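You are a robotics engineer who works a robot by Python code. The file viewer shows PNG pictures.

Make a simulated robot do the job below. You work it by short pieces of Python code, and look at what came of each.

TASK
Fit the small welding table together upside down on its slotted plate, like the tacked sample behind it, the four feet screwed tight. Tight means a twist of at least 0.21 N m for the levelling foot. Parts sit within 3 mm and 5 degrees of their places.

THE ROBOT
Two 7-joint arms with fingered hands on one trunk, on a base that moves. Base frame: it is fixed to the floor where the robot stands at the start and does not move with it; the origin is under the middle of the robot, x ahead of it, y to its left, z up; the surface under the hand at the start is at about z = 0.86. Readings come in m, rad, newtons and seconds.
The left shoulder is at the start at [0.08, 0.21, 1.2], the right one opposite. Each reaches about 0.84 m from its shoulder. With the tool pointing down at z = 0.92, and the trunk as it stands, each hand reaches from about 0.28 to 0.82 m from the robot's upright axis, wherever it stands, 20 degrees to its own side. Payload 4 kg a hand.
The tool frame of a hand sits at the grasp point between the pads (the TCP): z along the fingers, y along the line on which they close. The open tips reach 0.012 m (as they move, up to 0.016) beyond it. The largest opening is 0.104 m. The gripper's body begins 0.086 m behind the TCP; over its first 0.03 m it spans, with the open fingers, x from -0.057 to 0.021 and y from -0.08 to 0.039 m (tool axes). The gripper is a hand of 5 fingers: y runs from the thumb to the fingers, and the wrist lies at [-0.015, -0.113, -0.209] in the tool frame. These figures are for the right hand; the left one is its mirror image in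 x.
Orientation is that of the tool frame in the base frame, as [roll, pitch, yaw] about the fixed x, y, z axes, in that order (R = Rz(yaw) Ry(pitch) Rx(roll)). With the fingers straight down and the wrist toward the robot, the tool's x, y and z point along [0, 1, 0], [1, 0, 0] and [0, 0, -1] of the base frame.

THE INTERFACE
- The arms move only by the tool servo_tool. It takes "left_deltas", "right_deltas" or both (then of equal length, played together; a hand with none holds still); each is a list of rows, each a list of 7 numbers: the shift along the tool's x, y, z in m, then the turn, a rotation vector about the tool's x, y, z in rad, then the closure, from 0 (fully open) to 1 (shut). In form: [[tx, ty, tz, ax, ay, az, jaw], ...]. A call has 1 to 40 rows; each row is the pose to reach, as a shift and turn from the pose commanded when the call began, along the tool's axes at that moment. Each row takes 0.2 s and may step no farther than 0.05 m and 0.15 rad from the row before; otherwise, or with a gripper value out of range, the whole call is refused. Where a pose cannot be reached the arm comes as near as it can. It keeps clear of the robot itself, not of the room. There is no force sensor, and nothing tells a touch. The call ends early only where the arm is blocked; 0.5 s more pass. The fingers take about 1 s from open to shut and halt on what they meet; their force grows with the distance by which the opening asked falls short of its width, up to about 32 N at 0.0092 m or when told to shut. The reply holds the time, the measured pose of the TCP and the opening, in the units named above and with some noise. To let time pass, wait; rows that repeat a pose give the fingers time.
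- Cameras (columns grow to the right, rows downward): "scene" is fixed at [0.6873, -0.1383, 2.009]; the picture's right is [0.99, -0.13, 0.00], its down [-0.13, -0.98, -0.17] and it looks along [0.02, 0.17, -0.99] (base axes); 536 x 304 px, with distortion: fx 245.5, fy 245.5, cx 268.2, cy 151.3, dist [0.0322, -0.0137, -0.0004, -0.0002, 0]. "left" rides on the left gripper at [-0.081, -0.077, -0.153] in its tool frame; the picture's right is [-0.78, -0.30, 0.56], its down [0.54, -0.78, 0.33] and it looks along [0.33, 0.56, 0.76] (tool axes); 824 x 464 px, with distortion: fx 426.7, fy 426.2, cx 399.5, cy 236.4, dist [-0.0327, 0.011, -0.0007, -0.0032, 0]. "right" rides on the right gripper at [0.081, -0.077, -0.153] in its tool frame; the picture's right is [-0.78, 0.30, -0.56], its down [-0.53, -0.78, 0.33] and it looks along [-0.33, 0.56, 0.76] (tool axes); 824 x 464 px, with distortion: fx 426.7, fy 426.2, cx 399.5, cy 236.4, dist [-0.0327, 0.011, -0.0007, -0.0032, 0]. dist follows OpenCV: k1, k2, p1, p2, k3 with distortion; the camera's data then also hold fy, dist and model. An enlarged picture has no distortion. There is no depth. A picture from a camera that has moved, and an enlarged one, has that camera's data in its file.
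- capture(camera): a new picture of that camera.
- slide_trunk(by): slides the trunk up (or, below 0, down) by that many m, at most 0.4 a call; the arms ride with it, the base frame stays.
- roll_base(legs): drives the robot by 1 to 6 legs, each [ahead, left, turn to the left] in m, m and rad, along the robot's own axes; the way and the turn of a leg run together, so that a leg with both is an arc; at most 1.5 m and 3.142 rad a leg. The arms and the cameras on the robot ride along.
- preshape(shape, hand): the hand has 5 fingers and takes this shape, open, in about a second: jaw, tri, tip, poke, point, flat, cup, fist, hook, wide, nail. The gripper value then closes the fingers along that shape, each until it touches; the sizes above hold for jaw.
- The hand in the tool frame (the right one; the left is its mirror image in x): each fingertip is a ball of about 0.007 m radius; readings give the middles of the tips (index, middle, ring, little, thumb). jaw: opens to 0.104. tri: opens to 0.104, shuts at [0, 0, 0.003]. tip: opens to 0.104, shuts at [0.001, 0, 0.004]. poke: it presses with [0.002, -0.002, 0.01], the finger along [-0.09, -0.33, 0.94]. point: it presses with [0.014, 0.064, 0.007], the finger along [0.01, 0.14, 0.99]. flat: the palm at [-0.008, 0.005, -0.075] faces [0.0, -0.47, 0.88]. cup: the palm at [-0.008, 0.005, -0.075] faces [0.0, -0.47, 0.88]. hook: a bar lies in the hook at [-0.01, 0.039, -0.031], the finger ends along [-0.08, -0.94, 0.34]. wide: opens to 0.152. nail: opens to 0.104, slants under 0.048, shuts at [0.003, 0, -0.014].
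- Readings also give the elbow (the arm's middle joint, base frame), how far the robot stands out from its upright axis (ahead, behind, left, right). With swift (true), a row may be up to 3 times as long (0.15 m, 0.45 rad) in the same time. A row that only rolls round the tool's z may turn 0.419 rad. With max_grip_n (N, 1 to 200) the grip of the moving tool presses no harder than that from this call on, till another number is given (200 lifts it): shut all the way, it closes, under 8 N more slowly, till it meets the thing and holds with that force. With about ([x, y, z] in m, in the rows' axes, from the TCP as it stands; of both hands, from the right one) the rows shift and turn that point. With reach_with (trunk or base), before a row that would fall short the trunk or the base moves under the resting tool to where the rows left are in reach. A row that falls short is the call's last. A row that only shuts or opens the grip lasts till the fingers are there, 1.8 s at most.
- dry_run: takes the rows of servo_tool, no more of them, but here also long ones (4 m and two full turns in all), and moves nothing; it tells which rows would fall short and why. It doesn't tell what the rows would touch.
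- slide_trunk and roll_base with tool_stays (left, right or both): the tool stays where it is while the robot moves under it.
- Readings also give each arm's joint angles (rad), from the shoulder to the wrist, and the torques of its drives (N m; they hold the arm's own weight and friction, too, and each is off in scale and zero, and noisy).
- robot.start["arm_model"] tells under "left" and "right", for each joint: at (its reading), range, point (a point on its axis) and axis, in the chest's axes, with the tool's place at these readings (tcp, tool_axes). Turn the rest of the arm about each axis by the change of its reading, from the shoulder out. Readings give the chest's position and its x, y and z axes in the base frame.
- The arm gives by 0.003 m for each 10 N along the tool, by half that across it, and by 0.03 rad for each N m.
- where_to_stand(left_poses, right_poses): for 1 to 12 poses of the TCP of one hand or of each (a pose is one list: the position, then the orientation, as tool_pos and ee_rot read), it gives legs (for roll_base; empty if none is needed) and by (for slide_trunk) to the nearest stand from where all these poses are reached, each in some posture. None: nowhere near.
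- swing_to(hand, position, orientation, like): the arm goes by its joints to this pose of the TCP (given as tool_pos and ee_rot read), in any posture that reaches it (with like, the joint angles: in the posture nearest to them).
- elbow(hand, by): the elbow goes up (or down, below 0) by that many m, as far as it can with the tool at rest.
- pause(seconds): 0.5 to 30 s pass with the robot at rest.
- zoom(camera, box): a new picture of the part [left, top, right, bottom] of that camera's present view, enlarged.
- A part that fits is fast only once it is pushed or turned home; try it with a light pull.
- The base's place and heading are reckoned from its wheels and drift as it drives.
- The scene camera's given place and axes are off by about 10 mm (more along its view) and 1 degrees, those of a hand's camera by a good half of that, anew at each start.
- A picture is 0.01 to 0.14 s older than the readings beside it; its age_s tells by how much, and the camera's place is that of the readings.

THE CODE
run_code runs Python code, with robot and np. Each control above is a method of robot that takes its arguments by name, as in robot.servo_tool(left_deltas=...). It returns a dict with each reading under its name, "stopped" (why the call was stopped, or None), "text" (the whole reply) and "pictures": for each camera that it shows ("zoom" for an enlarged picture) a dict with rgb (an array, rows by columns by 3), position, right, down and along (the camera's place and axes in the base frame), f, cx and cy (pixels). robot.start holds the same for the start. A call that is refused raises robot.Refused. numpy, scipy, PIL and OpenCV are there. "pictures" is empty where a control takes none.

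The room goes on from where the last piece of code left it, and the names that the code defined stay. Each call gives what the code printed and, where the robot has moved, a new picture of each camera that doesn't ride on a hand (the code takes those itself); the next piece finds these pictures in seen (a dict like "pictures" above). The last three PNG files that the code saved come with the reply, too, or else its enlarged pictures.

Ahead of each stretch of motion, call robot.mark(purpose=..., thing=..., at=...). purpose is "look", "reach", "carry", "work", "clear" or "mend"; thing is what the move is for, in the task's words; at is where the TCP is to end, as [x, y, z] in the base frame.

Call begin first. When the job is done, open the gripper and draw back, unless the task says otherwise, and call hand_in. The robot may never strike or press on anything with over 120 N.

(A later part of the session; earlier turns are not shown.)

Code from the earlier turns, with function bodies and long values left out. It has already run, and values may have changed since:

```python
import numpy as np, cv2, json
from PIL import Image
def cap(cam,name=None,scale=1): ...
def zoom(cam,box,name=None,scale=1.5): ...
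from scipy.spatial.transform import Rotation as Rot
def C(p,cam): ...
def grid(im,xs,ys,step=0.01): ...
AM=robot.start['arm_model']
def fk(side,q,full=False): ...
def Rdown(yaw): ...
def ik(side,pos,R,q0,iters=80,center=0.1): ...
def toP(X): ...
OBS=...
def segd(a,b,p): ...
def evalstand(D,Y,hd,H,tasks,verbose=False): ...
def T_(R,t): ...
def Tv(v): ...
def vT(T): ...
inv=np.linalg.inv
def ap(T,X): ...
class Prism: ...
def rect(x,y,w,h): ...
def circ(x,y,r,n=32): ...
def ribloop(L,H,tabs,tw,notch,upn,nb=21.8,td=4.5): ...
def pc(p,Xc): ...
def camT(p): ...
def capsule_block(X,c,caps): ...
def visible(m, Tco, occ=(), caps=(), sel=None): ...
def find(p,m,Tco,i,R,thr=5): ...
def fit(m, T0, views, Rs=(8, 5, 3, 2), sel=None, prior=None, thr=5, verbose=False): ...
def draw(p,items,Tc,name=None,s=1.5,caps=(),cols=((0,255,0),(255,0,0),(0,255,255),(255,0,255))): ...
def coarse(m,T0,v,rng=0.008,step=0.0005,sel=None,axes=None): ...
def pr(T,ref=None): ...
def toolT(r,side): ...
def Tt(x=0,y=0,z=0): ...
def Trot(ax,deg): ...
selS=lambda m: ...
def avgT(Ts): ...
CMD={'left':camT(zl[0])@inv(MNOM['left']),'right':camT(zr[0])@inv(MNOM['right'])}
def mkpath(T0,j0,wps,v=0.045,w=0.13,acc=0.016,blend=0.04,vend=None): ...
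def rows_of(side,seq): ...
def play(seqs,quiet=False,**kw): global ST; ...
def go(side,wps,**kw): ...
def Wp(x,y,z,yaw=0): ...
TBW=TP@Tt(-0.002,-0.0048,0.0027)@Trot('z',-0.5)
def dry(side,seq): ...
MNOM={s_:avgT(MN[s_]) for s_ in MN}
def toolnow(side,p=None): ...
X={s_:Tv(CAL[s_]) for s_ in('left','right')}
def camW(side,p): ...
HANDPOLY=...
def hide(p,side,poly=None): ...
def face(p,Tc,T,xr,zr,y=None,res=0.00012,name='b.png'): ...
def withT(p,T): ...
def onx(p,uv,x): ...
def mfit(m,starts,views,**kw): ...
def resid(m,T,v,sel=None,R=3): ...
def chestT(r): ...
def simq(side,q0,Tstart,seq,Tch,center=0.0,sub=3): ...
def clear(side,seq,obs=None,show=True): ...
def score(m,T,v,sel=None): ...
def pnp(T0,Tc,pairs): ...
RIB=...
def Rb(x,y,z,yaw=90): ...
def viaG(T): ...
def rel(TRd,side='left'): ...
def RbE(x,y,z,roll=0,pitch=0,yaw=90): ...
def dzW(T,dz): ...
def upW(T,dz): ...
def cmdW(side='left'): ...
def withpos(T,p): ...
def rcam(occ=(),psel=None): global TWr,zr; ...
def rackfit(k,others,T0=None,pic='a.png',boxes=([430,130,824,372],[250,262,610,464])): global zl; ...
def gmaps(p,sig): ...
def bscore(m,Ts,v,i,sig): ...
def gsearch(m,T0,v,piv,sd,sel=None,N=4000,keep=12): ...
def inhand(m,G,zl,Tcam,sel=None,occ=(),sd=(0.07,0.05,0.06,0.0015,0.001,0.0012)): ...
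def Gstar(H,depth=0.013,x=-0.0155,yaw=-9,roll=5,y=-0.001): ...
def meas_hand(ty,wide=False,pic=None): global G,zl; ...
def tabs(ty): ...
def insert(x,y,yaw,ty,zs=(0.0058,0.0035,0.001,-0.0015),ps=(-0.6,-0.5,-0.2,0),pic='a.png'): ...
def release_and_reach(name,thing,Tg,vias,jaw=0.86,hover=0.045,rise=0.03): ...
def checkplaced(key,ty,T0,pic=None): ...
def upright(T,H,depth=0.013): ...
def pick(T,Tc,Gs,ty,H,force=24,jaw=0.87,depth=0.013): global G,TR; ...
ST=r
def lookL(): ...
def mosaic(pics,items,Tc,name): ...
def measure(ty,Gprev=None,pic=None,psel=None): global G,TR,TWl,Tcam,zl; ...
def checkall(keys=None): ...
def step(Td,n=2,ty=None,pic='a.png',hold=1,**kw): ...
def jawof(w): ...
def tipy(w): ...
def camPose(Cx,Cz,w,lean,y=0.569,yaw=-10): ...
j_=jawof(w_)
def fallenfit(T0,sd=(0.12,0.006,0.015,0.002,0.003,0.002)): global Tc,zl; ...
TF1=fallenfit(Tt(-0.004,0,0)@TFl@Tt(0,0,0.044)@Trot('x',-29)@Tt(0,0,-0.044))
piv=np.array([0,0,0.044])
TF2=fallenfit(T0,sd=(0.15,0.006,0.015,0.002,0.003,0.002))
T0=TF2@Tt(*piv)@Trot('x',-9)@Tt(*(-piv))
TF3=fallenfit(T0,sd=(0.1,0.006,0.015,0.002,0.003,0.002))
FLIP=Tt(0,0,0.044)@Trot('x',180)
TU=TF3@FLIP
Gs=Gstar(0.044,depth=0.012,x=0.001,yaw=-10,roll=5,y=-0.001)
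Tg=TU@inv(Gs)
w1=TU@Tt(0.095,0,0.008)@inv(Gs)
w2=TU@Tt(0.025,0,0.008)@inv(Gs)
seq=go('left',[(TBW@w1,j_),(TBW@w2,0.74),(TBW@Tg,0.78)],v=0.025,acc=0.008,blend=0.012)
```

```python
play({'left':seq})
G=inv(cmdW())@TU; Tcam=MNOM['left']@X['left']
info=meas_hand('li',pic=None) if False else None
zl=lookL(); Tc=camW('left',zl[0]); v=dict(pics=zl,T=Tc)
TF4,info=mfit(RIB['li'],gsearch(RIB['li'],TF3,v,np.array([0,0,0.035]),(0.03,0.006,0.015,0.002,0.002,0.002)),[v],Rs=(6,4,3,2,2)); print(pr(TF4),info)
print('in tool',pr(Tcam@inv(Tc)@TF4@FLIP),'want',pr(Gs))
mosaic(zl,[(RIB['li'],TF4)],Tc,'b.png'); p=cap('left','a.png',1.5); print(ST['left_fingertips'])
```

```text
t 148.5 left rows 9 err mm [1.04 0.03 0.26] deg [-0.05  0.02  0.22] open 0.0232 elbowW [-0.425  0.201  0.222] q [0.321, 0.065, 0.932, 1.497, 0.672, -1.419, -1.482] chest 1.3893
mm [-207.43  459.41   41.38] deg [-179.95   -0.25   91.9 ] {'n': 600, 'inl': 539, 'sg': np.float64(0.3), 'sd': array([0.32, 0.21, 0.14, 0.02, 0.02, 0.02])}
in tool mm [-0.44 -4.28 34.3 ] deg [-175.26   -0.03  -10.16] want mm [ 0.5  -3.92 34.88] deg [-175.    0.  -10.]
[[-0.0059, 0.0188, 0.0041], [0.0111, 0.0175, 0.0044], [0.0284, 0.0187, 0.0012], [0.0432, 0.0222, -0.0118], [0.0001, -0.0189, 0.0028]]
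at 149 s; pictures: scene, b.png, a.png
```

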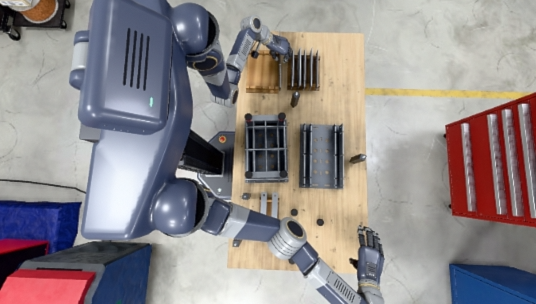

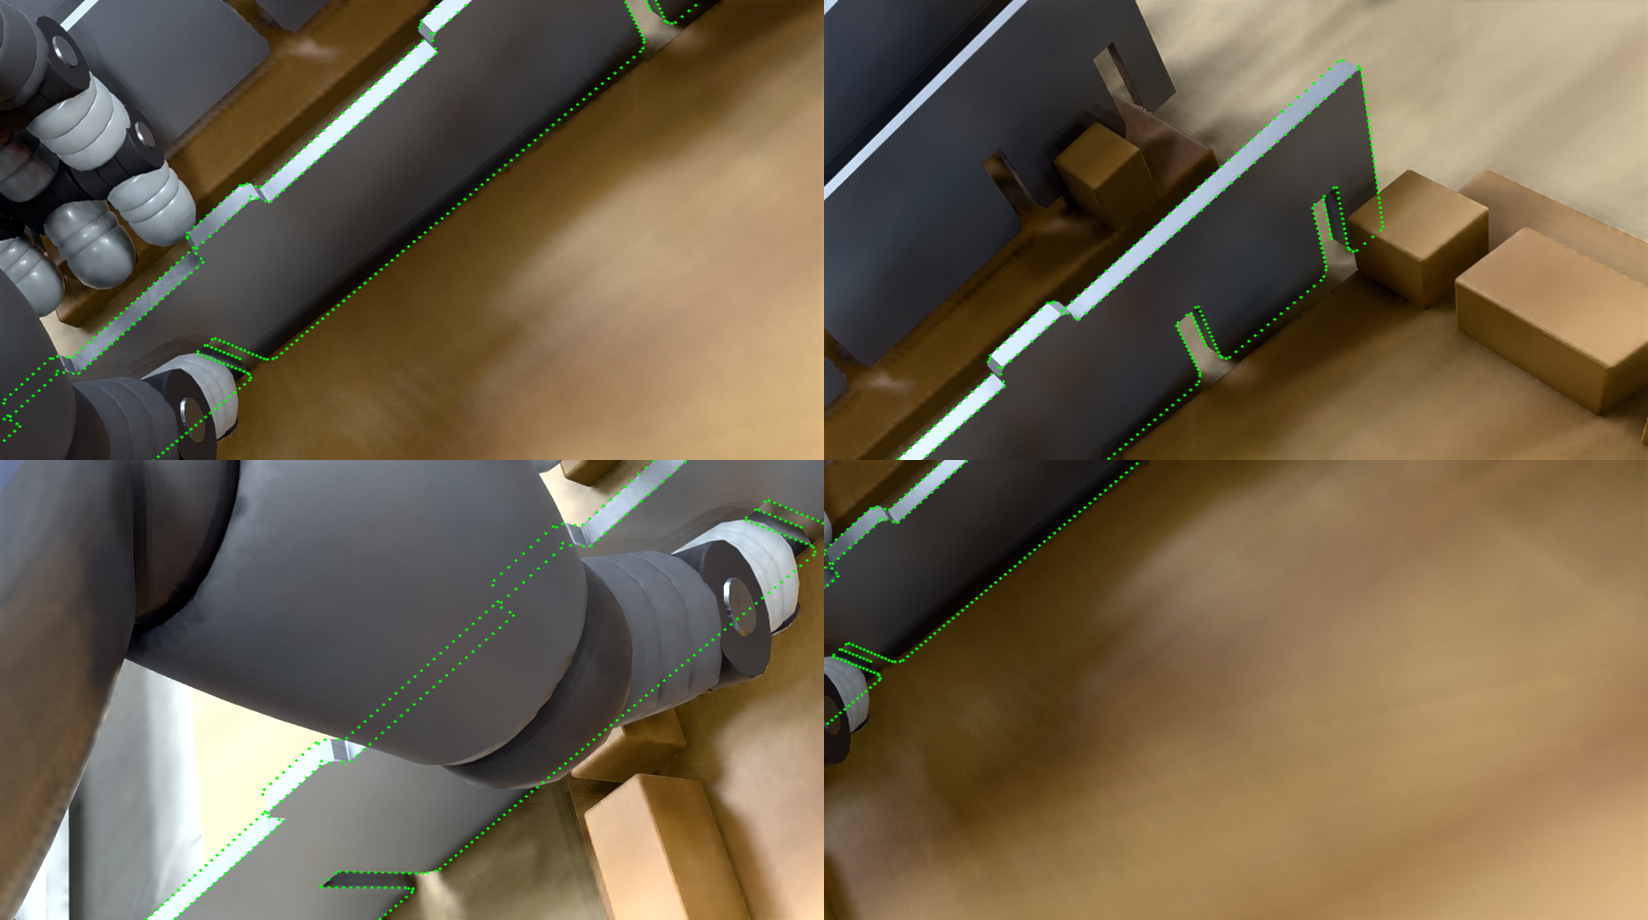

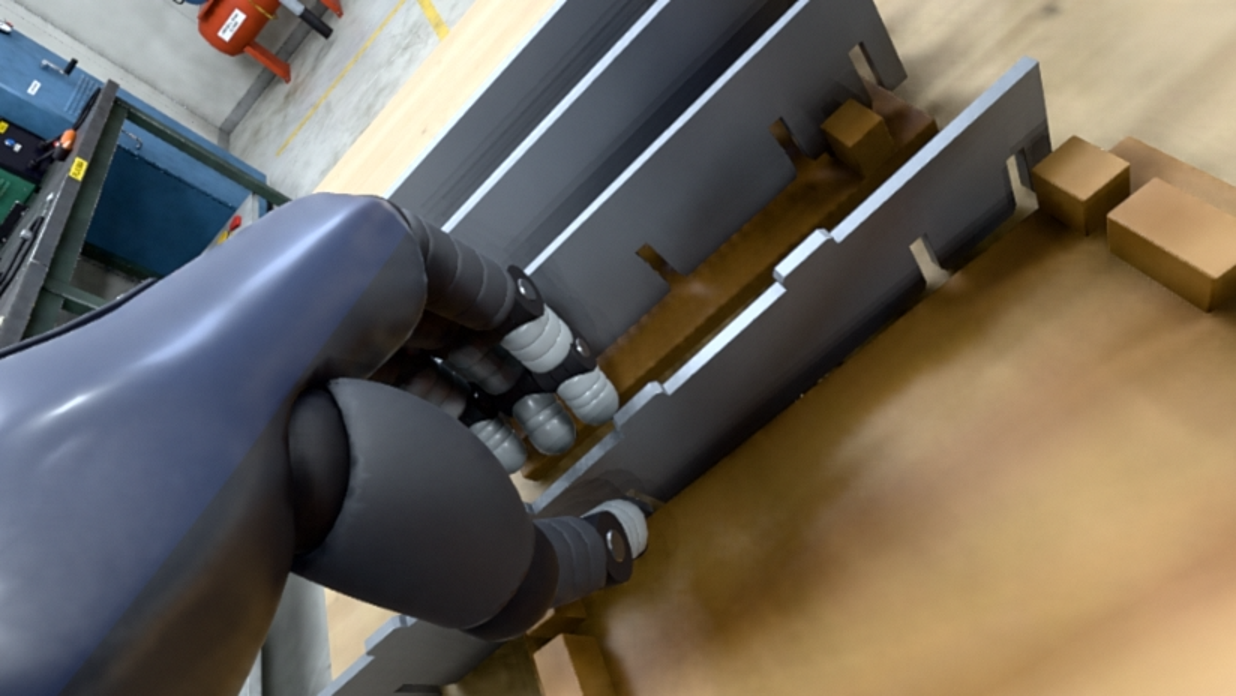

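```python
MX=np.diag([-1.,1,1,1])
GR=MX@Gstar(0.044,roll=5,y=-0.001,x=0.0065,yaw=-10,depth=0.0115)@MX; print(pr(GR))
G=Tcam@inv(Tc)@TF4; print(pr(G))
def ribC(x,y,z,ang,yawz=0):
    # true rib frame, centre (mid-height) at x,y,z ; ang=0 upside-down as picked, 90 vertical, 180 upright
    R=Rot.from_euler('z',yawz,degrees=True)*Rot.from_euler('x',-ang,degrees=True)*Rot.from_euler('xyz',[180,0,90],degrees=True)
    return T_(R.as_matrix(),[x,y,z])@Tt(0,0,-0.022)
Z180=Trot('z',180)
def hplan(hx,hy,hz,yawz=0):
    T0=cmdW()@G; c0=ap(T0,[0,0,0.022])
    sl=go('left',[(TBW@upW(T0,0.07)@inv(G),1),(TBW@ribC(-0.16,0.43,0.2,0)@inv(G),1),(TBW@ribC((hx-0.1)/2,(hy+0.38)/2,hz,35,yawz/2)@inv(G),1),(TBW@ribC(hx,hy,hz,90,yawz)@inv(G),1)],v=0.045,acc=0.01,w=0.13)
    TRh=ribC(hx,hy,hz,90,yawz)@Z180@inv(GR)
    sr=go('right',[(TBW@TRh@Tt(0,0,-0.06),0.6),(TBW@TRh,0.75)])
    return sl,sr,TRh
for h in [(0,0.22,0.22,0),(0,0.22,0.26,0),(0.03,0.2,0.26,0),(0.03,0.2,0.26,15),(0.0,0.2,0.26,15)]:
    sl,sr,TRh=hplan(*h); print(h); o=clear('left',sl); o2=clear('right',sr)
print(AM['left']['range'])
```

```text
mm [-5.91 -4.92 35.38] deg [-175.    0.   10.]
mm [ 0.22 -0.71 -9.55] deg [  4.74  -0.03 -10.16]
(0, 0.22, 0.22, 0)
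rows 21 min clear 0.110 at 4 min margin 0.07 end q [-0.04  0.55  1.21  0.99  1.06 -1.81 -0.44] elbow [-0.287  0.191  0.263]
rows 18 min clear 0.062 at 14 min margin 0.00 end q [-1.31  0.82  1.77  1.05  1.14 -0.98 -0.82] elbow [-0.398  0.014  0.321]
(0, 0.22, 0.26, 0)
rows 21 min clear 0.110 at 4 min margin 0.00 end q [-0.12  0.59  1.29  1.14  1.04 -1.86 -0.33] elbow [-0.278  0.177  0.271]
rows 18 min clear 0.093 at 14 min margin 0.00 end q [-1.37  0.86  1.75  1.2   1.06 -0.96 -0.69] elbow [-0.41   0.024  0.33 ]
(0.03, 0.2, 0.26, 0)
rows 21 min clear 0.110 at 4 min margin 0.03 end q [-0.14  0.63  1.25  1.07  1.03 -1.77 -0.35] elbow [-0.27   0.173  0.276]
rows 18 min clear 0.097 at 14 min margin 0.01 end q [-1.24  0.86  1.69  1.13  1.02 -1.   -0.66] elbow [-0.379  0.017  0.329]
(0.03, 0.2, 0.26, 15)
rows 21 min clear 0.087 at 19 min margin 0.07 end q [-0.46  0.42  1.37  1.34  1.28 -1.44 -0.29] elbow [-0.34   0.145  0.246]
rows 17 min clear 0.116 at 13 min margin 0.02 end q [-0.95  0.84  1.46  0.92  0.92 -1.21 -0.55] elbow [-0.323 -0.012  0.321]
(0.0, 0.2, 0.26, 15)
rows 21 min clear 0.084 at 16 min margin 0.07 end q [-0.59  0.29  1.41  1.43  1.41 -1.4  -0.25] elbow [-0.38   0.153  0.234]
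rows 17 min clear 0.105 at 13 min margin 0.00 end q [-1.09  0.8   1.53  1.06  0.95 -1.23 -0.52] elbow [-0.354 -0.005  0.314]
[[-1.8675, 1.8675], [-1.15192, 2.16421], [-2.56563, 2.56563], [0.03491, 2.56563], [-2.86234, 2.86234], [-2.00713, 2.00713], [-3.00197, 3.00197]]
at 149 s; pictures: none, as the robot has not moved
```

```python
def marg(side,o):
    lo,hi=np.array(AM[side]['range']).T; M_=np.array([np.minimum(q-lo,hi-q) for q,P in o]); i,j=np.unravel_index(M_.argmin(),M_.shape); return round(M_.min(),2),int(i),int(j),round(M_[-1].min(),2)
def mclear(o,obs=OBS): return round(min(min(min(segd(P[1],P[3],b),segd(P[3],P[5],b)) for b in obs)-0.02 for q,P in o),3)
for h in [(0,0.22,0.24,0),(0,0.22,0.24,10),(0,0.22,0.24,20),(-0.03,0.2,0.26,20),(0,0.18,0.24,10),(0,0.18,0.24,20),(0,0.2,0.24,30)]:
    sl,sr,TRh=hplan(*h); o=clear('left',sl,show=False); o2=clear('right',sr,show=False); print(h,marg('left',o),mclear(o),marg('right',o2),mclear(o2),np.round(o[-1][0],2),np.round(o2[-1][0],2))
sl,sr,TRh=hplan(0,0.2,0.24,20)
for q,P in clear('right',sr): print(np.round(q,2),np.round(P[3],3),np.round(P[5],3))
dry('right',sr); dry('left',sl)
```

```text
(0, 0.22, 0.24, 0) (np.float64(0.04), 8, 5, np.float64(0.17)) 0.11 (np.float64(0.0), 3, 5, np.float64(0.52)) 0.077 [-0.08  0.57  1.25  1.07  1.06 -1.83 -0.38] [-1.35  0.85  1.77  1.13  1.1  -0.97 -0.76]
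(0, 0.22, 0.24, 10) (np.float64(0.07), 7, 5, np.float64(0.37)) 0.091 (np.float64(0.0), 3, 5, np.float64(0.7)) 0.088 [-0.29  0.42  1.33  1.25  1.25 -1.63 -0.34] [-1.17  0.8   1.6   1.02  1.02 -1.1  -0.64]
(0, 0.22, 0.24, 20) (np.float64(0.09), 7, 5, np.float64(0.74)) 0.088 (np.float64(0.01), 3, 5, np.float64(0.77)) 0.104 [-0.59  0.18  1.36  1.4   1.55 -1.26 -0.32] [-0.96  0.81  1.44  0.86  0.94 -1.24 -0.59]
(-0.03, 0.2, 0.26, 20) (np.float64(0.07), 7, 5, np.float64(0.99)) 0.089 (np.float64(0.0), 2, 5, np.float64(0.72)) 0.1 [-0.58 -0.14  1.02  1.57  1.87 -0.96 -0.3 ] [-1.13  0.75  1.49  1.11  0.98 -1.29 -0.46]
(0, 0.18, 0.24, 10) (np.float64(0.08), 7, 5, np.float64(0.57)) 0.084 (np.float64(0.0), 3, 5, np.float64(0.71)) 0.083 [-0.49  0.29  1.28  1.32  1.42 -1.44 -0.31] [-1.15  0.77  1.63  1.1   1.   -1.2  -0.58]
(0, 0.18, 0.24, 20) (np.float64(0.1), 6, 5, np.float64(1.04)) 0.09 (np.float64(0.01), 3, 5, np.float64(0.67)) 0.097 [-0.6  -0.02  1.02  1.46  1.81 -0.97 -0.37] [-0.94  0.78  1.46  0.94  0.94 -1.34 -0.54]
(0, 0.2, 0.24, 30) (np.float64(0.11), 6, 5, np.float64(0.84)) 0.092 (np.float64(0.02), 3, 5, np.float64(0.61)) 0.121 [-0.43 -0.15  0.74  1.54  2.02 -0.7  -0.5 ] [-0.73  0.85  1.3   0.67  0.86 -1.39 -0.58]
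rows 17 min clear 0.101 at 13 min margin 0.01 end q [-0.96  0.79  1.45  0.9   0.94 -1.29 -0.57] elbow [-0.329 -0.02   0.31 ]
[ 0.4   1.16  0.56  0.55  0.37 -1.97 -1.77] [-0.181 -0.299  0.388] [ 0.045 -0.494  0.425]
[ 0.37  1.14  0.59  0.58  0.39 -1.98 -1.69] [-0.181 -0.288  0.382] [ 0.047 -0.481  0.418]
[ 0.3   1.1   0.64  0.63  0.41 -1.99 -1.57] [-0.181 -0.269  0.372] [ 0.05  -0.459  0.406]
[ 0.23  1.06  0.69  0.68  0.44 -2.   -1.44] [-0.183 -0.248  0.362] [ 0.052 -0.434  0.391]
[ 0.15  1.02  0.75  0.73  0.48 -2.   -1.31] [-0.186 -0.227  0.352] [ 0.052 -0.408  0.375]
[ 0.07  0.98  0.82  0.77  0.51 -1.98 -1.19] [-0.192 -0.205  0.343] [ 0.051 -0.382  0.358]
[-0.02  0.94  0.88  0.82  0.55 -1.95 -1.08] [-0.2   -0.183  0.334] [ 0.047 -0.354  0.34 ]
[-0.12  0.9   0.95  0.86  0.6  -1.91 -0.97] [-0.21  -0.16   0.326] [ 0.042 -0.324  0.321]
[-0.22  0.86  1.02  0.89  0.64 -1.86 -0.87] [-0.223 -0.139  0.319] [ 0.034 -0.293  0.303]
[-0.33  0.83  1.1   0.92  0.69 -1.8  -0.78] [-0.237 -0.117  0.312] [ 0.026 -0.261  0.284]
[-0.45  0.8   1.17  0.94  0.74 -1.72 -0.7 ] [-0.253 -0.097  0.307] [ 0.015 -0.226  0.266]
[-0.56  0.78  1.25  0.95  0.8  -1.64 -0.63] [-0.271 -0.079  0.304] [ 0.003 -0.19   0.249]
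[-0.68  0.77  1.32  0.95  0.85 -1.54 -0.57] [-0.288 -0.061  0.303] [-0.011 -0.153  0.232]
[-0.79  0.77  1.4   0.93  0.9  -1.44 -0.53] [-0.305 -0.044  0.304] [-0.026 -0.113  0.217]
[-0.89  0.78  1.44  0.92  0.93 -1.36 -0.54] [-0.319 -0.031  0.307] [-0.037 -0.076  0.212]
[-0.94  0.79  1.45  0.91  0.94 -1.31 -0.56] [-0.327 -0.023  0.309] [-0.043 -0.052  0.212]
[-0.96  0.79  1.45  0.9   0.94 -1.29 -0.57] [-0.329 -0.02   0.31 ] [-0.046 -0.043  0.212]
every row is in reach
right fingertips at the last pose, as now bent (base frame): [[1.037, 0.168, 1.131], [1.041, 0.169, 1.115], [1.044, 0.165, 1.098], [1.047, 0.146, 1.083], [0.923, 0.157, 1.105]]
every row is in reach
left fingertips at the last pose, as now bent (base frame): [[0.993, 0.187, 1.117], [0.995, 0.188, 1.1], [0.998, 0.192, 1.083], [1.0, 0.206, 1.069], [0.958, 0.179, 1.104]]
at 149 s; pictures: scene
```

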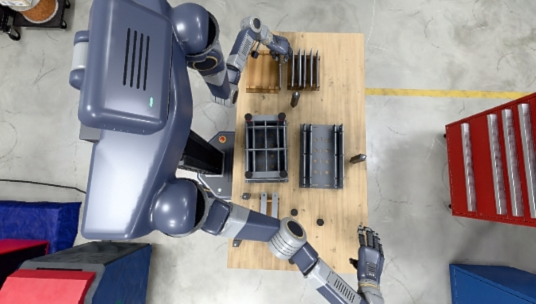

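```python
robot.mark(purpose='mend',thing='dropped long rib',at=[float(a) for a in (CMD['left'])[:3,3]+[0,0,0.03]])
play({'left':[(CMD['left'],1)]},max_grip_n=17)
print(ST['left_fingertips'])
info=meas_hand('li')
seq=go('left',[(upW(CMD['left'],0.03),1)],v=0.012,acc=0.005)
play({'left':seq}); print(ST['left_fingertips'])
info=meas_hand('li',pic='a.png')
```

```text
t 150.7 left rows 1 err mm [1.67 0.96 1.85] deg [-0.05  0.02  0.22] open 0.0 elbowW [-0.425  0.201  0.222] q [0.323, 0.065, 0.932, 1.496, 0.672, -1.419, -1.482] chest 1.3893
[[-0.0067, 0.0059, 0.0044], [0.012, 0.0031, 0.0037], [0.0281, 0.0006, 0.0002], [0.0425, 0.0009, -0.0123], [0.0002, -0.0075, 0.0032]]
in hand mm [ -0.01   0.37 -10.27] deg [  5.8    0.02 -10.19] 614 551 0.3
t 152.0 left rows 5 err mm [ 0.17 -0.67 -0.52] deg [-0.05  0.02  0.22] open 0.0 elbowW [-0.424  0.201  0.221] q [0.328, 0.07, 0.929, 1.595, 0.66, -1.499, -1.419] chest 1.3893
[[-0.006, 0.0063, 0.005], [0.012, 0.0031, 0.0037], [0.0281, 0.0006, 0.0002], [0.0425, 0.0009, -0.0123], [-0.0005, -0.0077, 0.0025]]
in hand mm [ -0.24   0.24 -10.04] deg [  5.43   0.88 -11.41] 686 642 0.22
at 152 s; pictures: scene, a.png
```

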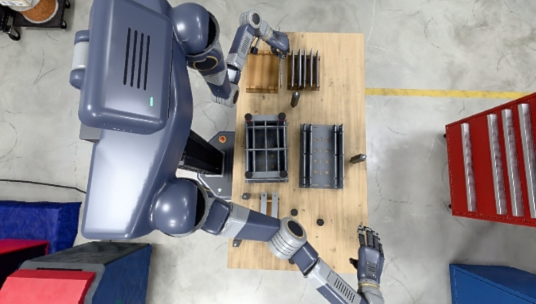

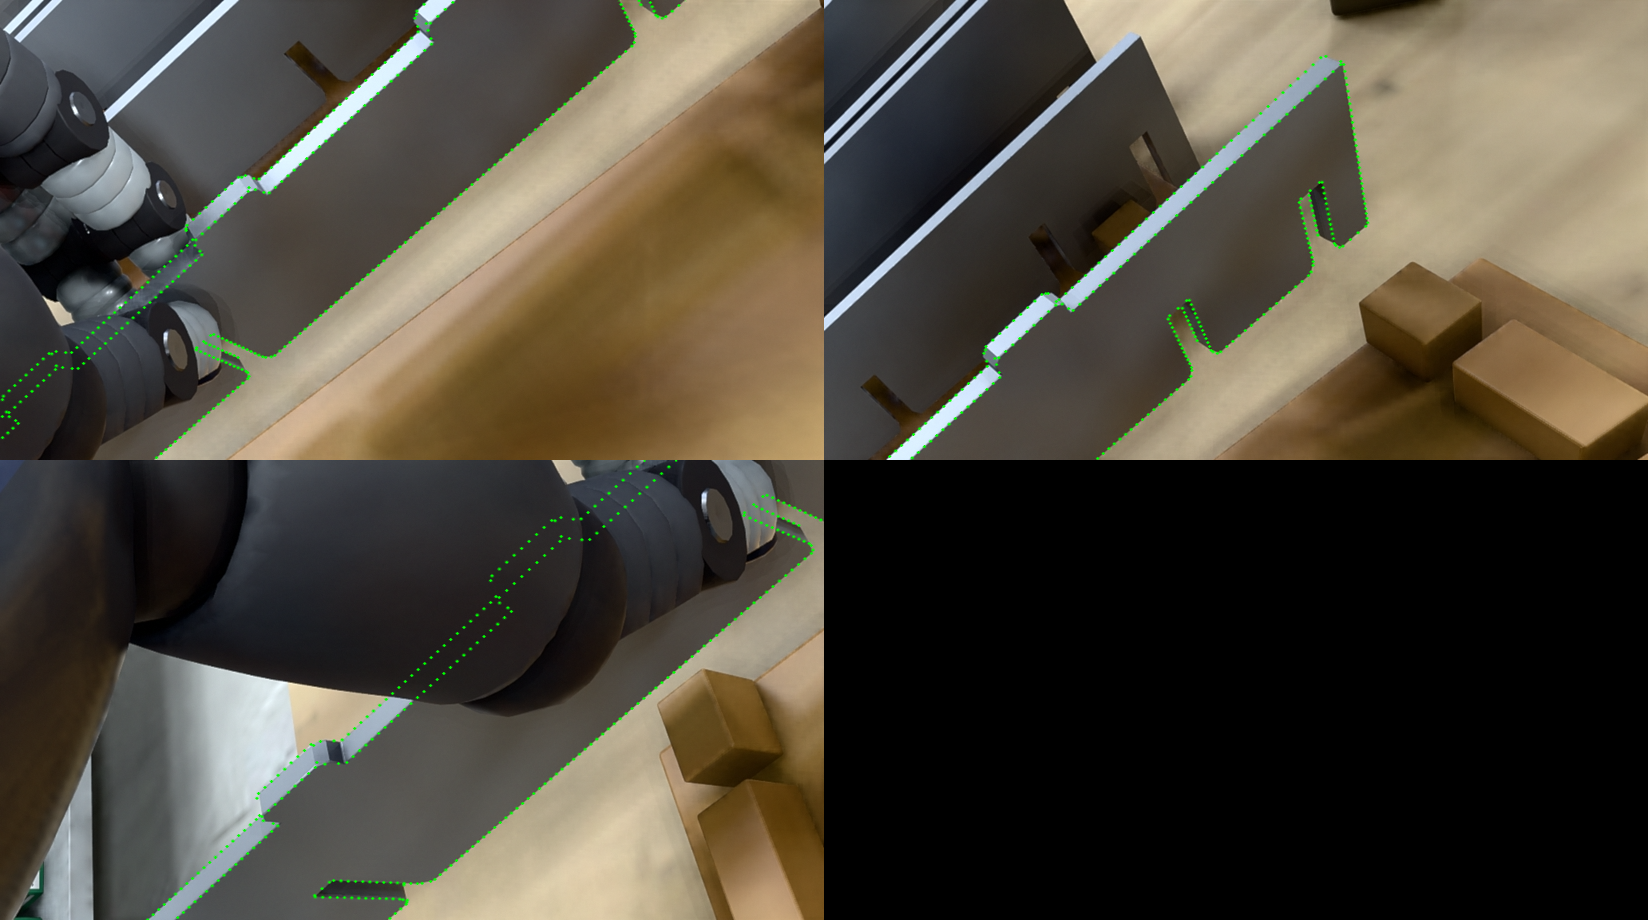

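```python
HO=(0,0.2,0.26,20); hx,hy,hz,yawz=HO
T0=cmdW()@G; print(pr(T0))
sl=go('left',[(TBW@upW(T0,0.06)@inv(G),1),(TBW@ribC(-0.15,0.42,0.20,15,4)@inv(G),1),(TBW@ribC(-0.06,0.31,0.25,50,12)@inv(G),1),(TBW@ribC(hx,hy,hz,90,yawz)@inv(G),1)],v=0.045,acc=0.01,w=0.13)
TRh=ribC(hx,hy,hz,90,yawz)@Z180@inv(GR)
sr=go('right',[(TBW@TRh@Tt(0,0,-0.09),0.5),(TBW@TRh@Tt(0,0,-0.04),0.7)],acc=0.012,w=0.125)
print(len(sl),len(sr))
o=clear('left',sl); print(marg('left',o)); o2=clear('right',sr); print(marg('right',o2))
Pr=RIB['li'].P[::10]
for k,(T,j) in enumerate(sl):
    P=ap(inv(TBW)@T@G,Pr); Tr=inv(TBW)@sr[min(k,len(sr)-1)][0]
    dl=np.sqrt((P[:,0]+0.1345)**2+(P[:,1]-0.2466)**2+np.maximum(P[:,2]-0.143,0)**2).min()
    ink=(P[:,0]>-0.165)&(P[:,0]<-0.015)&(P[:,1]>0.31)&(P[:,1]<0.51)
    print(k,'zmin %.3f leg %.3f rack %s right %.3f'%(P[:,2].min(),dl,np.round(P[ink,2].min(),3) if ink.any() else '-',np.linalg.norm(P-Tr[:3,3],axis=1).min()))
```

```text
mm [-206.21  456.69   71.85] deg [-179.33   -1.05   93.49]
19 18
rows 19 min clear 0.083 at 18 min margin 0.00 end q [-0.86  0.33  1.73  1.49  1.41 -1.35 -0.31] elbow [-0.386  0.126  0.239]
(np.float64(0.0), 6, 5, np.float64(0.66))
rows 18 min clear 0.111 at 15 min margin 0.00 end q [-0.91  0.8   1.45  1.    0.9  -1.39 -0.48] elbow [-0.32  -0.024  0.311]
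(np.float64(0.0), 4, 5, np.float64(0.62))
0 zmin 0.031 leg 0.090 rack - right 0.718
1 zmin 0.046 leg 0.090 rack - right 0.701
2 zmin 0.071 leg 0.088 rack - right 0.674
3 zmin 0.100 leg 0.077 rack - right 0.629
4 zmin 0.119 leg 0.054 rack 0.156 right 0.573
5 zmin 0.135 leg 0.069 rack 0.147 right 0.514
6 zmin 0.136 leg 0.096 rack 0.143 right 0.457
7 zmin 0.131 leg 0.111 rack 0.131 right 0.401
8 zmin 0.127 leg 0.120 rack 0.127 right 0.350
9 zmin 0.125 leg 0.123 rack 0.125 right 0.304
10 zmin 0.124 leg 0.120 rack 0.124 right 0.263
11 zmin 0.119 leg 0.112 rack 0.119 right 0.229
12 zmin 0.114 leg 0.105 rack 0.114 right 0.198
13 zmin 0.111 leg 0.106 rack 0.122 right 0.162
14 zmin 0.110 leg 0.110 rack - right 0.119
15 zmin 0.111 leg 0.114 rack - right 0.078
16 zmin 0.113 leg 0.122 rack - right 0.048
17 zmin 0.114 leg 0.128 rack - right 0.034
18 zmin 0.115 leg 0.131 rack - right 0.032
at 152 s; pictures: none, as the robot has not moved
```

```python
sl=go('left',[(TBW@upW(T0,0.055)@inv(G),1),(TBW@ribC(-0.14,0.425,0.175,12,2)@inv(G),1),(TBW@ribC(-0.05,0.31,0.235,48,10)@inv(G),1),(TBW@ribC(hx,hy,hz,90,yawz)@inv(G),1)],v=0.045,acc=0.01,w=0.13)
o=clear('left',sl); print(marg('left',o))
for k,(T,j) in enumerate(sl):
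    P=ap(inv(TBW)@T@G,Pr); Tr=inv(TBW)@sr[min(k,len(sr)-1)][0]
    dl=np.sqrt((P[:,0]+0.1345)**2+(P[:,1]-0.2466)**2+np.maximum(P[:,2]-0.143,0)**2).min()
    ink=(P[:,0]>-0.165)&(P[:,0]<-0.015)&(P[:,1]>0.31)&(P[:,1]<0.51)
    print(k,'zmin %.3f leg %.3f rack %s right %.3f'%(P[:,2].min(),dl,np.round(P[ink,2].min(),3) if ink.any() else '-',np.linalg.norm(P-Tr[:3,3],axis=1).min()),np.round(o[k][0],2))
n=max(len(sl),len(sr)); sl2=sl+[sl[-1]]*(n-len(sl)); sr2=sr+[sr[-1]]*(n-len(sr))
r=robot.dry_run(left_deltas=rows_of('left',sl2),right_deltas=rows_of('right',sr2)); print(r['text'])
```

```text
rows 19 min clear 0.085 at 13 min margin 0.08 end q [-0.9   0.26  1.68  1.49  1.48 -1.28 -0.31] elbow [-0.403  0.141  0.233]
(np.float64(0.08), 6, 5, np.float64(0.73))
0 zmin 0.031 leg 0.090 rack - right 0.718 [ 0.32  0.07  0.92  1.61  0.65 -1.51 -1.4 ]
1 zmin 0.046 leg 0.090 rack - right 0.701 [ 0.33  0.09  0.93  1.65  0.64 -1.55 -1.37]
2 zmin 0.070 leg 0.088 rack - right 0.673 [ 0.33  0.12  0.92  1.72  0.62 -1.62 -1.33]
3 zmin 0.095 leg 0.073 rack - right 0.626 [ 0.35  0.21  0.91  1.74  0.58 -1.74 -1.27]
4 zmin 0.112 leg 0.047 rack 0.121 right 0.569 [ 0.36  0.33  0.89  1.72  0.54 -1.85 -1.16]
5 zmin 0.120 leg 0.053 rack 0.132 right 0.509 [ 0.34  0.41  0.88  1.69  0.54 -1.91 -1.05]
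6 zmin 0.118 leg 0.080 rack 0.124 right 0.449 [ 0.29  0.44  0.9   1.67  0.58 -1.93 -0.93]
7 zmin 0.114 leg 0.100 rack 0.114 right 0.392 [ 0.24  0.45  0.94  1.66  0.63 -1.93 -0.81]
8 zmin 0.112 leg 0.113 rack 0.112 right 0.340 [ 0.17  0.46  0.98  1.64  0.69 -1.91 -0.69]
9 zmin 0.112 leg 0.120 rack 0.112 right 0.292 [ 0.1   0.47  1.02  1.63  0.74 -1.88 -0.58]
10 zmin 0.111 leg 0.120 rack 0.111 right 0.251 [ 0.02  0.46  1.07  1.61  0.81 -1.83 -0.48]
11 zmin 0.107 leg 0.115 rack 0.107 right 0.217 [-0.07  0.42  1.14  1.6   0.91 -1.77 -0.41]
12 zmin 0.105 leg 0.111 rack 0.105 right 0.189 [-0.19  0.37  1.22  1.59  1.02 -1.68 -0.36]
13 zmin 0.104 leg 0.112 rack 0.117 right 0.155 [-0.33  0.32  1.31  1.57  1.14 -1.58 -0.32]
14 zmin 0.106 leg 0.114 rack - right 0.115 [-0.5   0.27  1.41  1.54  1.27 -1.46 -0.29]
15 zmin 0.109 leg 0.117 rack - right 0.076 [-0.67  0.24  1.5   1.52  1.38 -1.37 -0.28]
16 zmin 0.112 leg 0.123 rack - right 0.048 [-0.8   0.24  1.6   1.5   1.45 -1.31 -0.29]
17 zmin 0.114 leg 0.129 rack - right 0.034 [-0.87  0.25  1.66  1.49  1.48 -1.28 -0.3 ]
18 zmin 0.115 leg 0.131 rack - right 0.032 [-0.9   0.26  1.68  1.49  1.48 -1.28 -0.31]
every row is in reach
left fingertips at the last pose, as now bent (base frame): [[0.98, 0.183, 1.134], [0.981, 0.183, 1.116], [0.981, 0.187, 1.1], [0.981, 0.2, 1.085], [0.967, 0.181, 1.127]]
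right fingertips at the last pose, as now bent (base frame): [[1.04, 0.128, 1.151], [1.044, 0.129, 1.135], [1.047, 0.125, 1.118], [1.05, 0.107, 1.103], [0.927, 0.118, 1.125]]
at 152 s; pictures: scene
```

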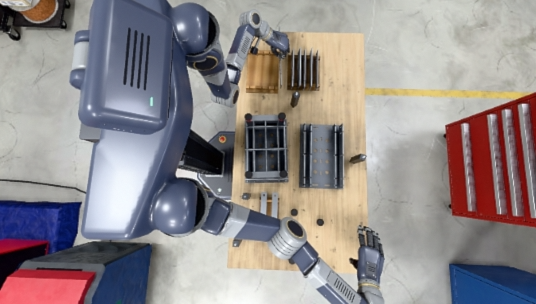

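```python
r=robot.dry_run(left_deltas=rows_of('left',sl2+[sl2[-1]]*2),right_deltas=rows_of('right',sr2+[(TBW@TRh@Tt(0,0,-0.02),0.7),(TBW@TRh,0.8)])); print(r['text'])
hp=HANDPOLY['left'].copy(); hp[:,0]=799-hp[:,0]; hp[hp[:,0]>=798,0]=824; HANDPOLY['right']=hp
def lookR():
    zl=[zoom('right',[0,10,329,230]),zoom('right',[139,170,439,380]),zoom('right',[359,320,649,464]),zoom('right',[0,230,359,464])]
    for p in zl: hide(p,'right')
    return zl
print(pr(X['right']),pr(X['left']))
if 'every row' in r['text']:
    robot.mark(purpose='mend',thing='dropped long rib (turn it over between the hands)',at=[float(a) for a in sl2[-1][0][:3,3]])
    play({'left':sl2,'right':sr2})
    print(ST['left_fingertips'])
    info=meas_hand('li',pic='a.png'); p=cap('right','b.png',1.5)
```

```text
every row is in reach
left fingertips at the last pose, as now bent (base frame): [[0.98, 0.183, 1.134], [0.981, 0.183, 1.116], [0.981, 0.187, 1.1], [0.981, 0.2, 1.085], [0.967, 0.181, 1.127]]
right fingertips at the last pose, as now bent (base frame): [[1.037, 0.168, 1.151], [1.041, 0.169, 1.135], [1.044, 0.165, 1.118], [1.046, 0.146, 1.103], [0.923, 0.157, 1.125]]
mm [ 5.59  1.19 -3.94] deg [ 0.28  0.19 -0.59] mm [0.07 2.36 6.05] deg [ 0.09 -0.16  0.52]
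t 157.0 left rows 19 err mm [ 0.36 -0.18  0.57] deg [ 0.09  0.03 -0.4 ] open 0.0 elbowW [-0.383  0.118  0.24 ] q [-0.867, 0.363, 1.773, 1.503, 1.37, -1.391, -0.312] chest 1.3895
t 157.0 right rows 19 err mm [ 1.01  0.75 -0.48] deg [-0.22 -0.11  0.04] open 0.0329 elbowW [-0.324 -0.03   0.306] q [-0.92, 0.771, 1.407, 1.018, 0.946, -1.367, -0.457] chest 1.3895
[[-0.0033, 0.0062, 0.0044], [0.012, 0.0031, 0.0037], [0.0272, -0.0004, 0.0003], [0.0425, 0.0009, -0.0123], [0.0017, -0.0097, 0.0028]]
in hand mm [ 1.43 -0.   -9.87] deg [  3.91   8.35 -13.7 ] 654 621 0.24
at 157 s; pictures: scene, a.png, b.png
```

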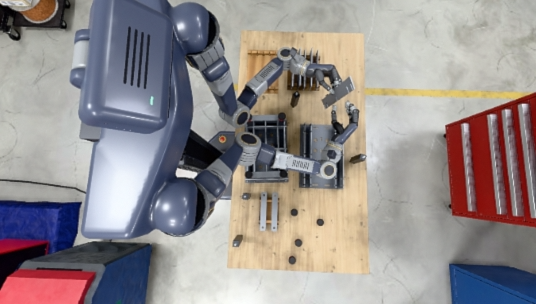

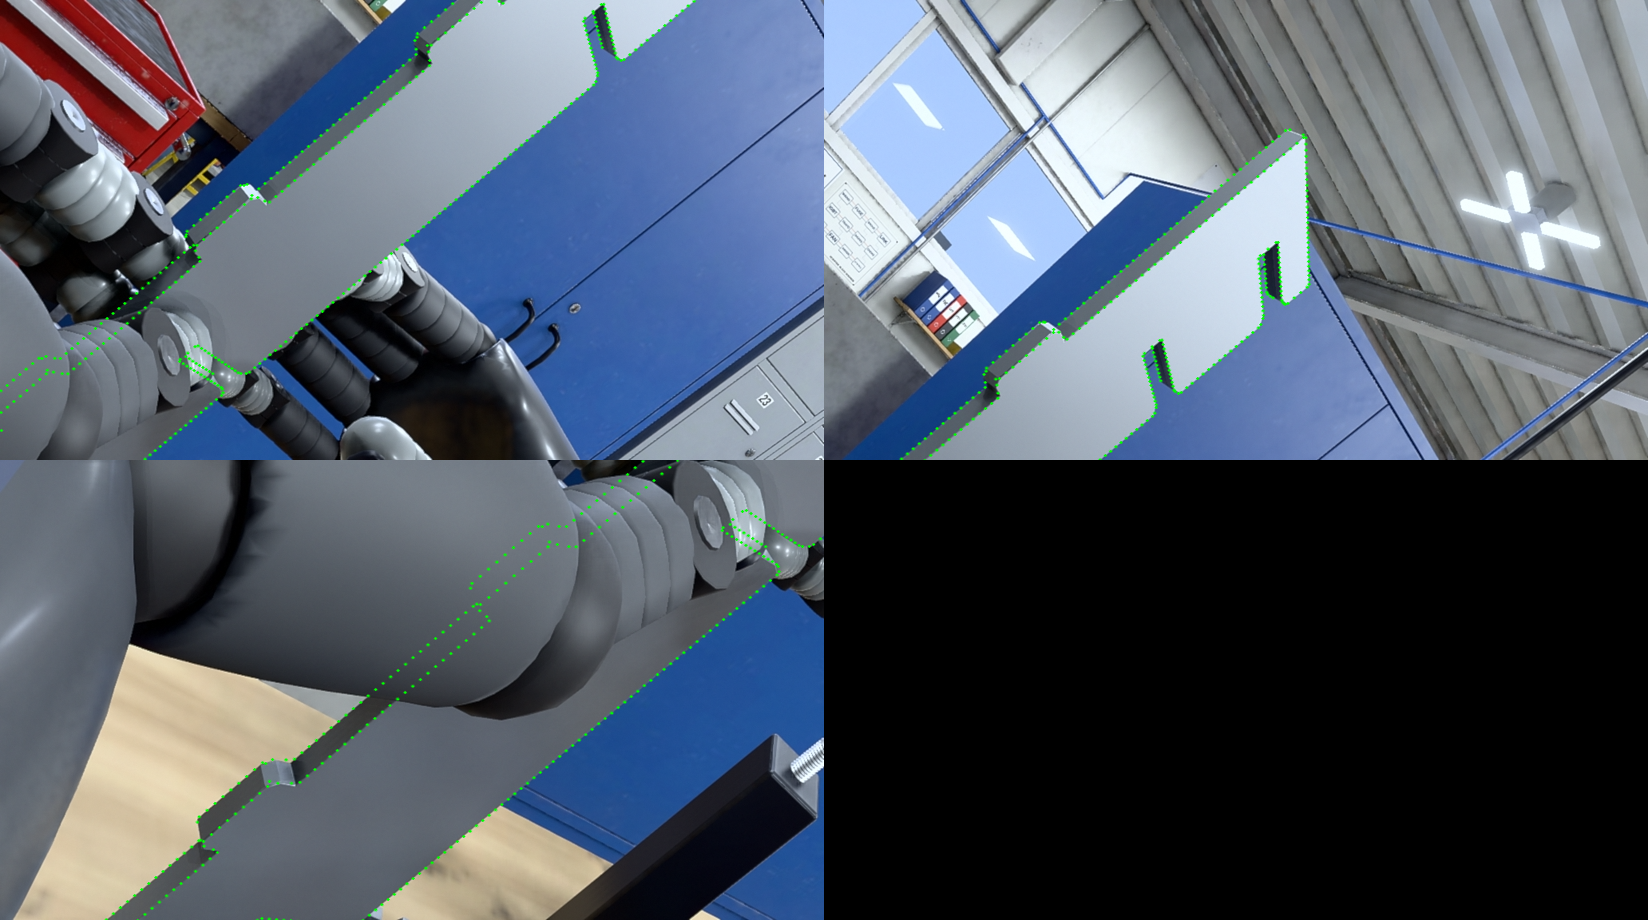

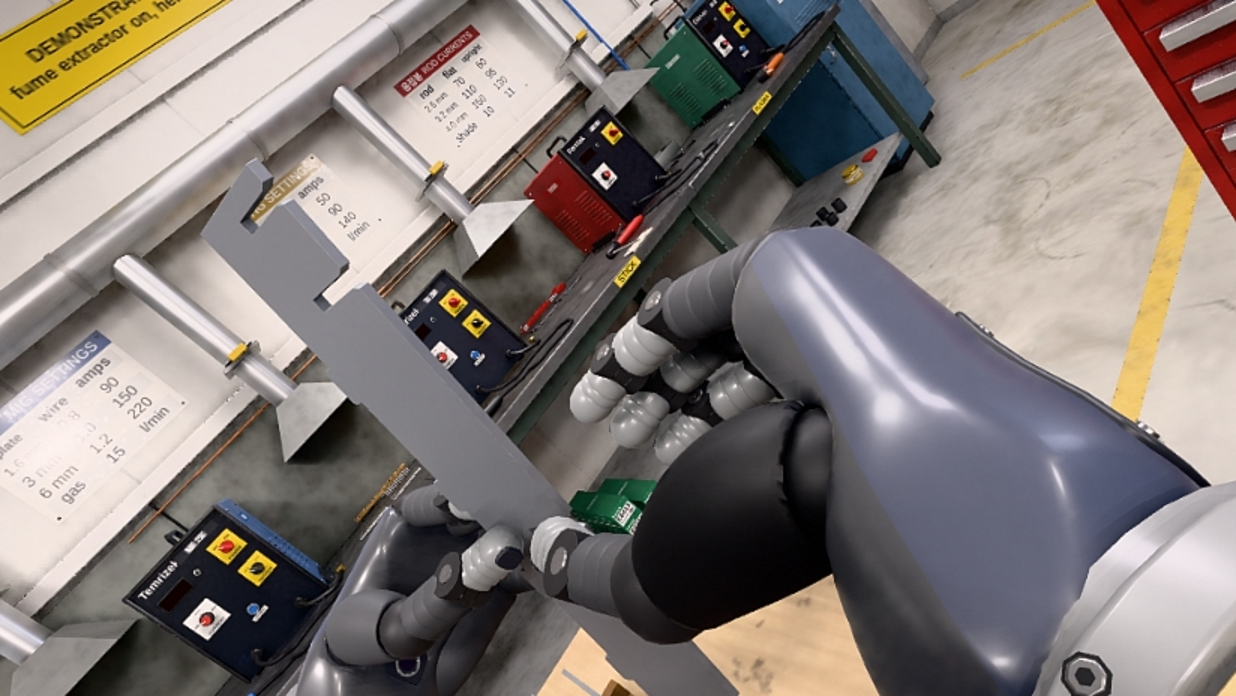

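```python
Gold=G.copy(); info=meas_hand('li'); 
zr_=lookR(); TcamR=MNOM['right']@X['right']
TRb=inv(TBW)@toolnow('left',zl[0])@G
TtR=inv(TBW)@toolnow('right',zr_[0]); Gk=inv(TtR)@TRb@Z180; print('kin',pr(Gk))
Gv,info=inhand(RIB['li'],Gk,zr_,TcamR,sd=(0.02,0.02,0.02,0.003,0.003,0.003)); print('vis',pr(Gv),info)
print('want',pr(GR@Tt(0,0,0)), 'at nominal',pr(Tt(0,0,-0.04)@Gk))
print(robot.pause.__doc__ if False else '', ST['right_fingertips'])
mosaic(zr_,[(RIB['li'],Gv)],TcamR,'b.png')
```

```text
in hand mm [ 1.44  0.01 -9.85] deg [  3.92   8.35 -13.7 ] 654 619 0.24
kin mm [-10.82  -9.1   75.73] deg [-173.34    6.97   13.77]
vis mm [-12.31  -6.61  68.76] deg [-173.11    6.82   13.91] {'n': 787, 'inl': 695, 'sg': np.float64(0.28), 'sd': array([0.23, 0.25, 0.15, 0.01, 0.01, 0.02])}
want mm [-5.91 -4.92 35.38] deg [-175.    0.   10.] at nominal mm [-10.82  -9.1   35.73] deg [-173.34    6.97   13.77]
 [[0.0062, 0.0216, 0.0042], [-0.0109, 0.0226, 0.0028], [-0.0273, 0.0238, -0.0006], [-0.0429, 0.0247, -0.0117], [0.0, -0.0242, 0.0029]]
at 157 s; pictures: b.png
```

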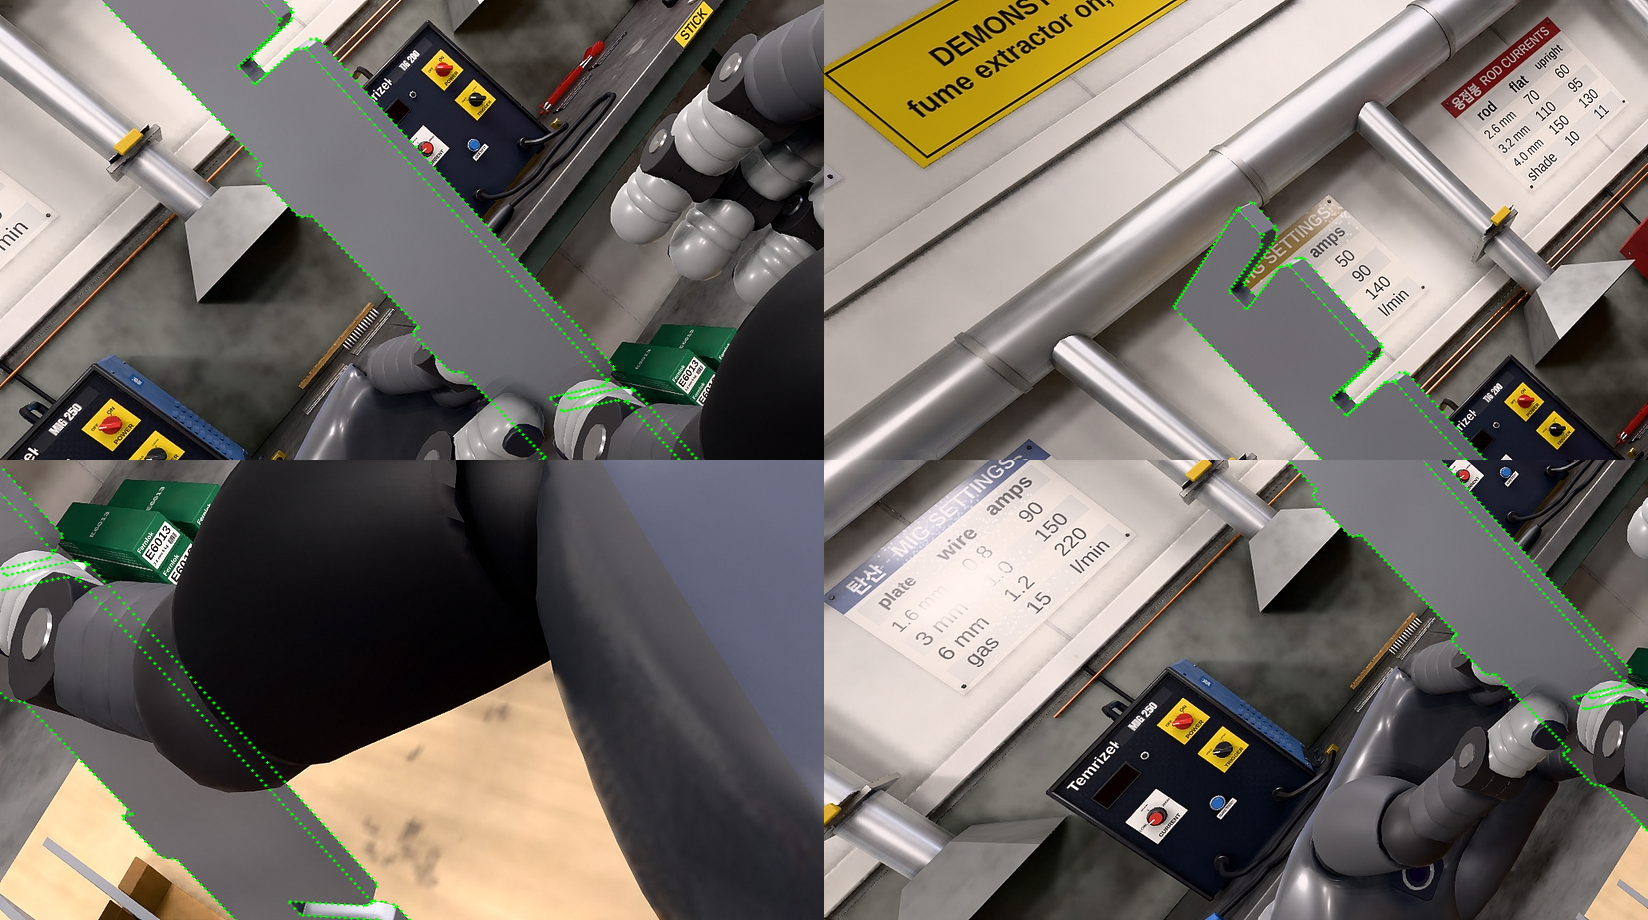

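```python
Tls=[toolnow('left') for _ in range(6)]; Trs=[toolnow('right') for _ in range(6)]
Tl_=avgT(Tls); Tr_=avgT(Trs); print(pr(Tl_,CMD['left']),pr(Tr_,CMD['right']))
Gk=inv(Tr_)@Tl_@G@Z180; print('kin',pr(Gk))
TcamR2=Gk@inv(Gv)@TcamR; print('X right new',pr(inv(MNOM['right'])@TcamR2))
def tipsdraw(p,Tcs,tips,s=1.5):
    im=cv2.resize(np.asarray(p['rgb']).astype(np.uint8),None,fx=s,fy=s,interpolation=cv2.INTER_CUBIC)
    for Tc_,col in zip(Tcs,((0,255,0),(255,0,0))):
        Xc=ap(inv(Tc_),np.array(tips)); uv=(pc(p,Xc)+0.5)*s-0.5
        for u,x in zip(uv,Xc): cv2.circle(im,tuple(int(a) for a in np.round(u*16)),int(16*s*p['f']*0.007/x[2]),col,1,cv2.LINE_AA,4)
    return im
p=zoom('right',[300,200,520,420]); a=tipsdraw(p,[TcamR2,TcamR],ST['right_fingertips'])
p=zoom('left',[279,200,499,420]); b=tipsdraw(p,[Tcam],ST['left_fingertips'])
Image.fromarray(np.hstack([a,b])).save('a.png')
```

```text
mm [ 1.86 -2.08  0.25] deg [ 0.07  0.08 -0.27] mm [ 1.33  1.88 -1.14] deg [-0.17 -0.03  0.12]
kin mm [-10.82  -9.1   75.73] deg [-173.34    6.97   13.77]
X right new mm [-0.27  5.85 -0.87] deg [ 0.56  0.23 -0.54]
at 157 s; pictures: none, as the robot has not moved
```

```python
import os
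print(os.getcwd(), a.shape,b.shape)
Image.fromarray(np.hstack([a,b])).save('c.png'); print(os.listdir('.')[:30])
print('by readings',pr(inv(toolT(ST,'right'))@toolT(ST,'left')@G@Z180),'by cmd',pr(inv(CMD['right'])@CMD['left']@G@Z180))
```

```text
/workdir/runs/start0 (690, 1236, 3) (690, 1236, 3)
['now.json', '.link', '.new', 'a.png', '.mark', 'c.png', 'scene.png', 'z0.png', '.shown', 'd.png', 'printed.txt', 'left.png', 'pics', 'b.png', 'right.png']
by readings mm [-8.83 -6.15 75.07] deg [-173.31    6.97   13.98] by cmd mm [-7.59 -5.07 75.19] deg [-173.46    6.93   13.6 ]
at 157 s; pictures: none, as the robot has not moved
```

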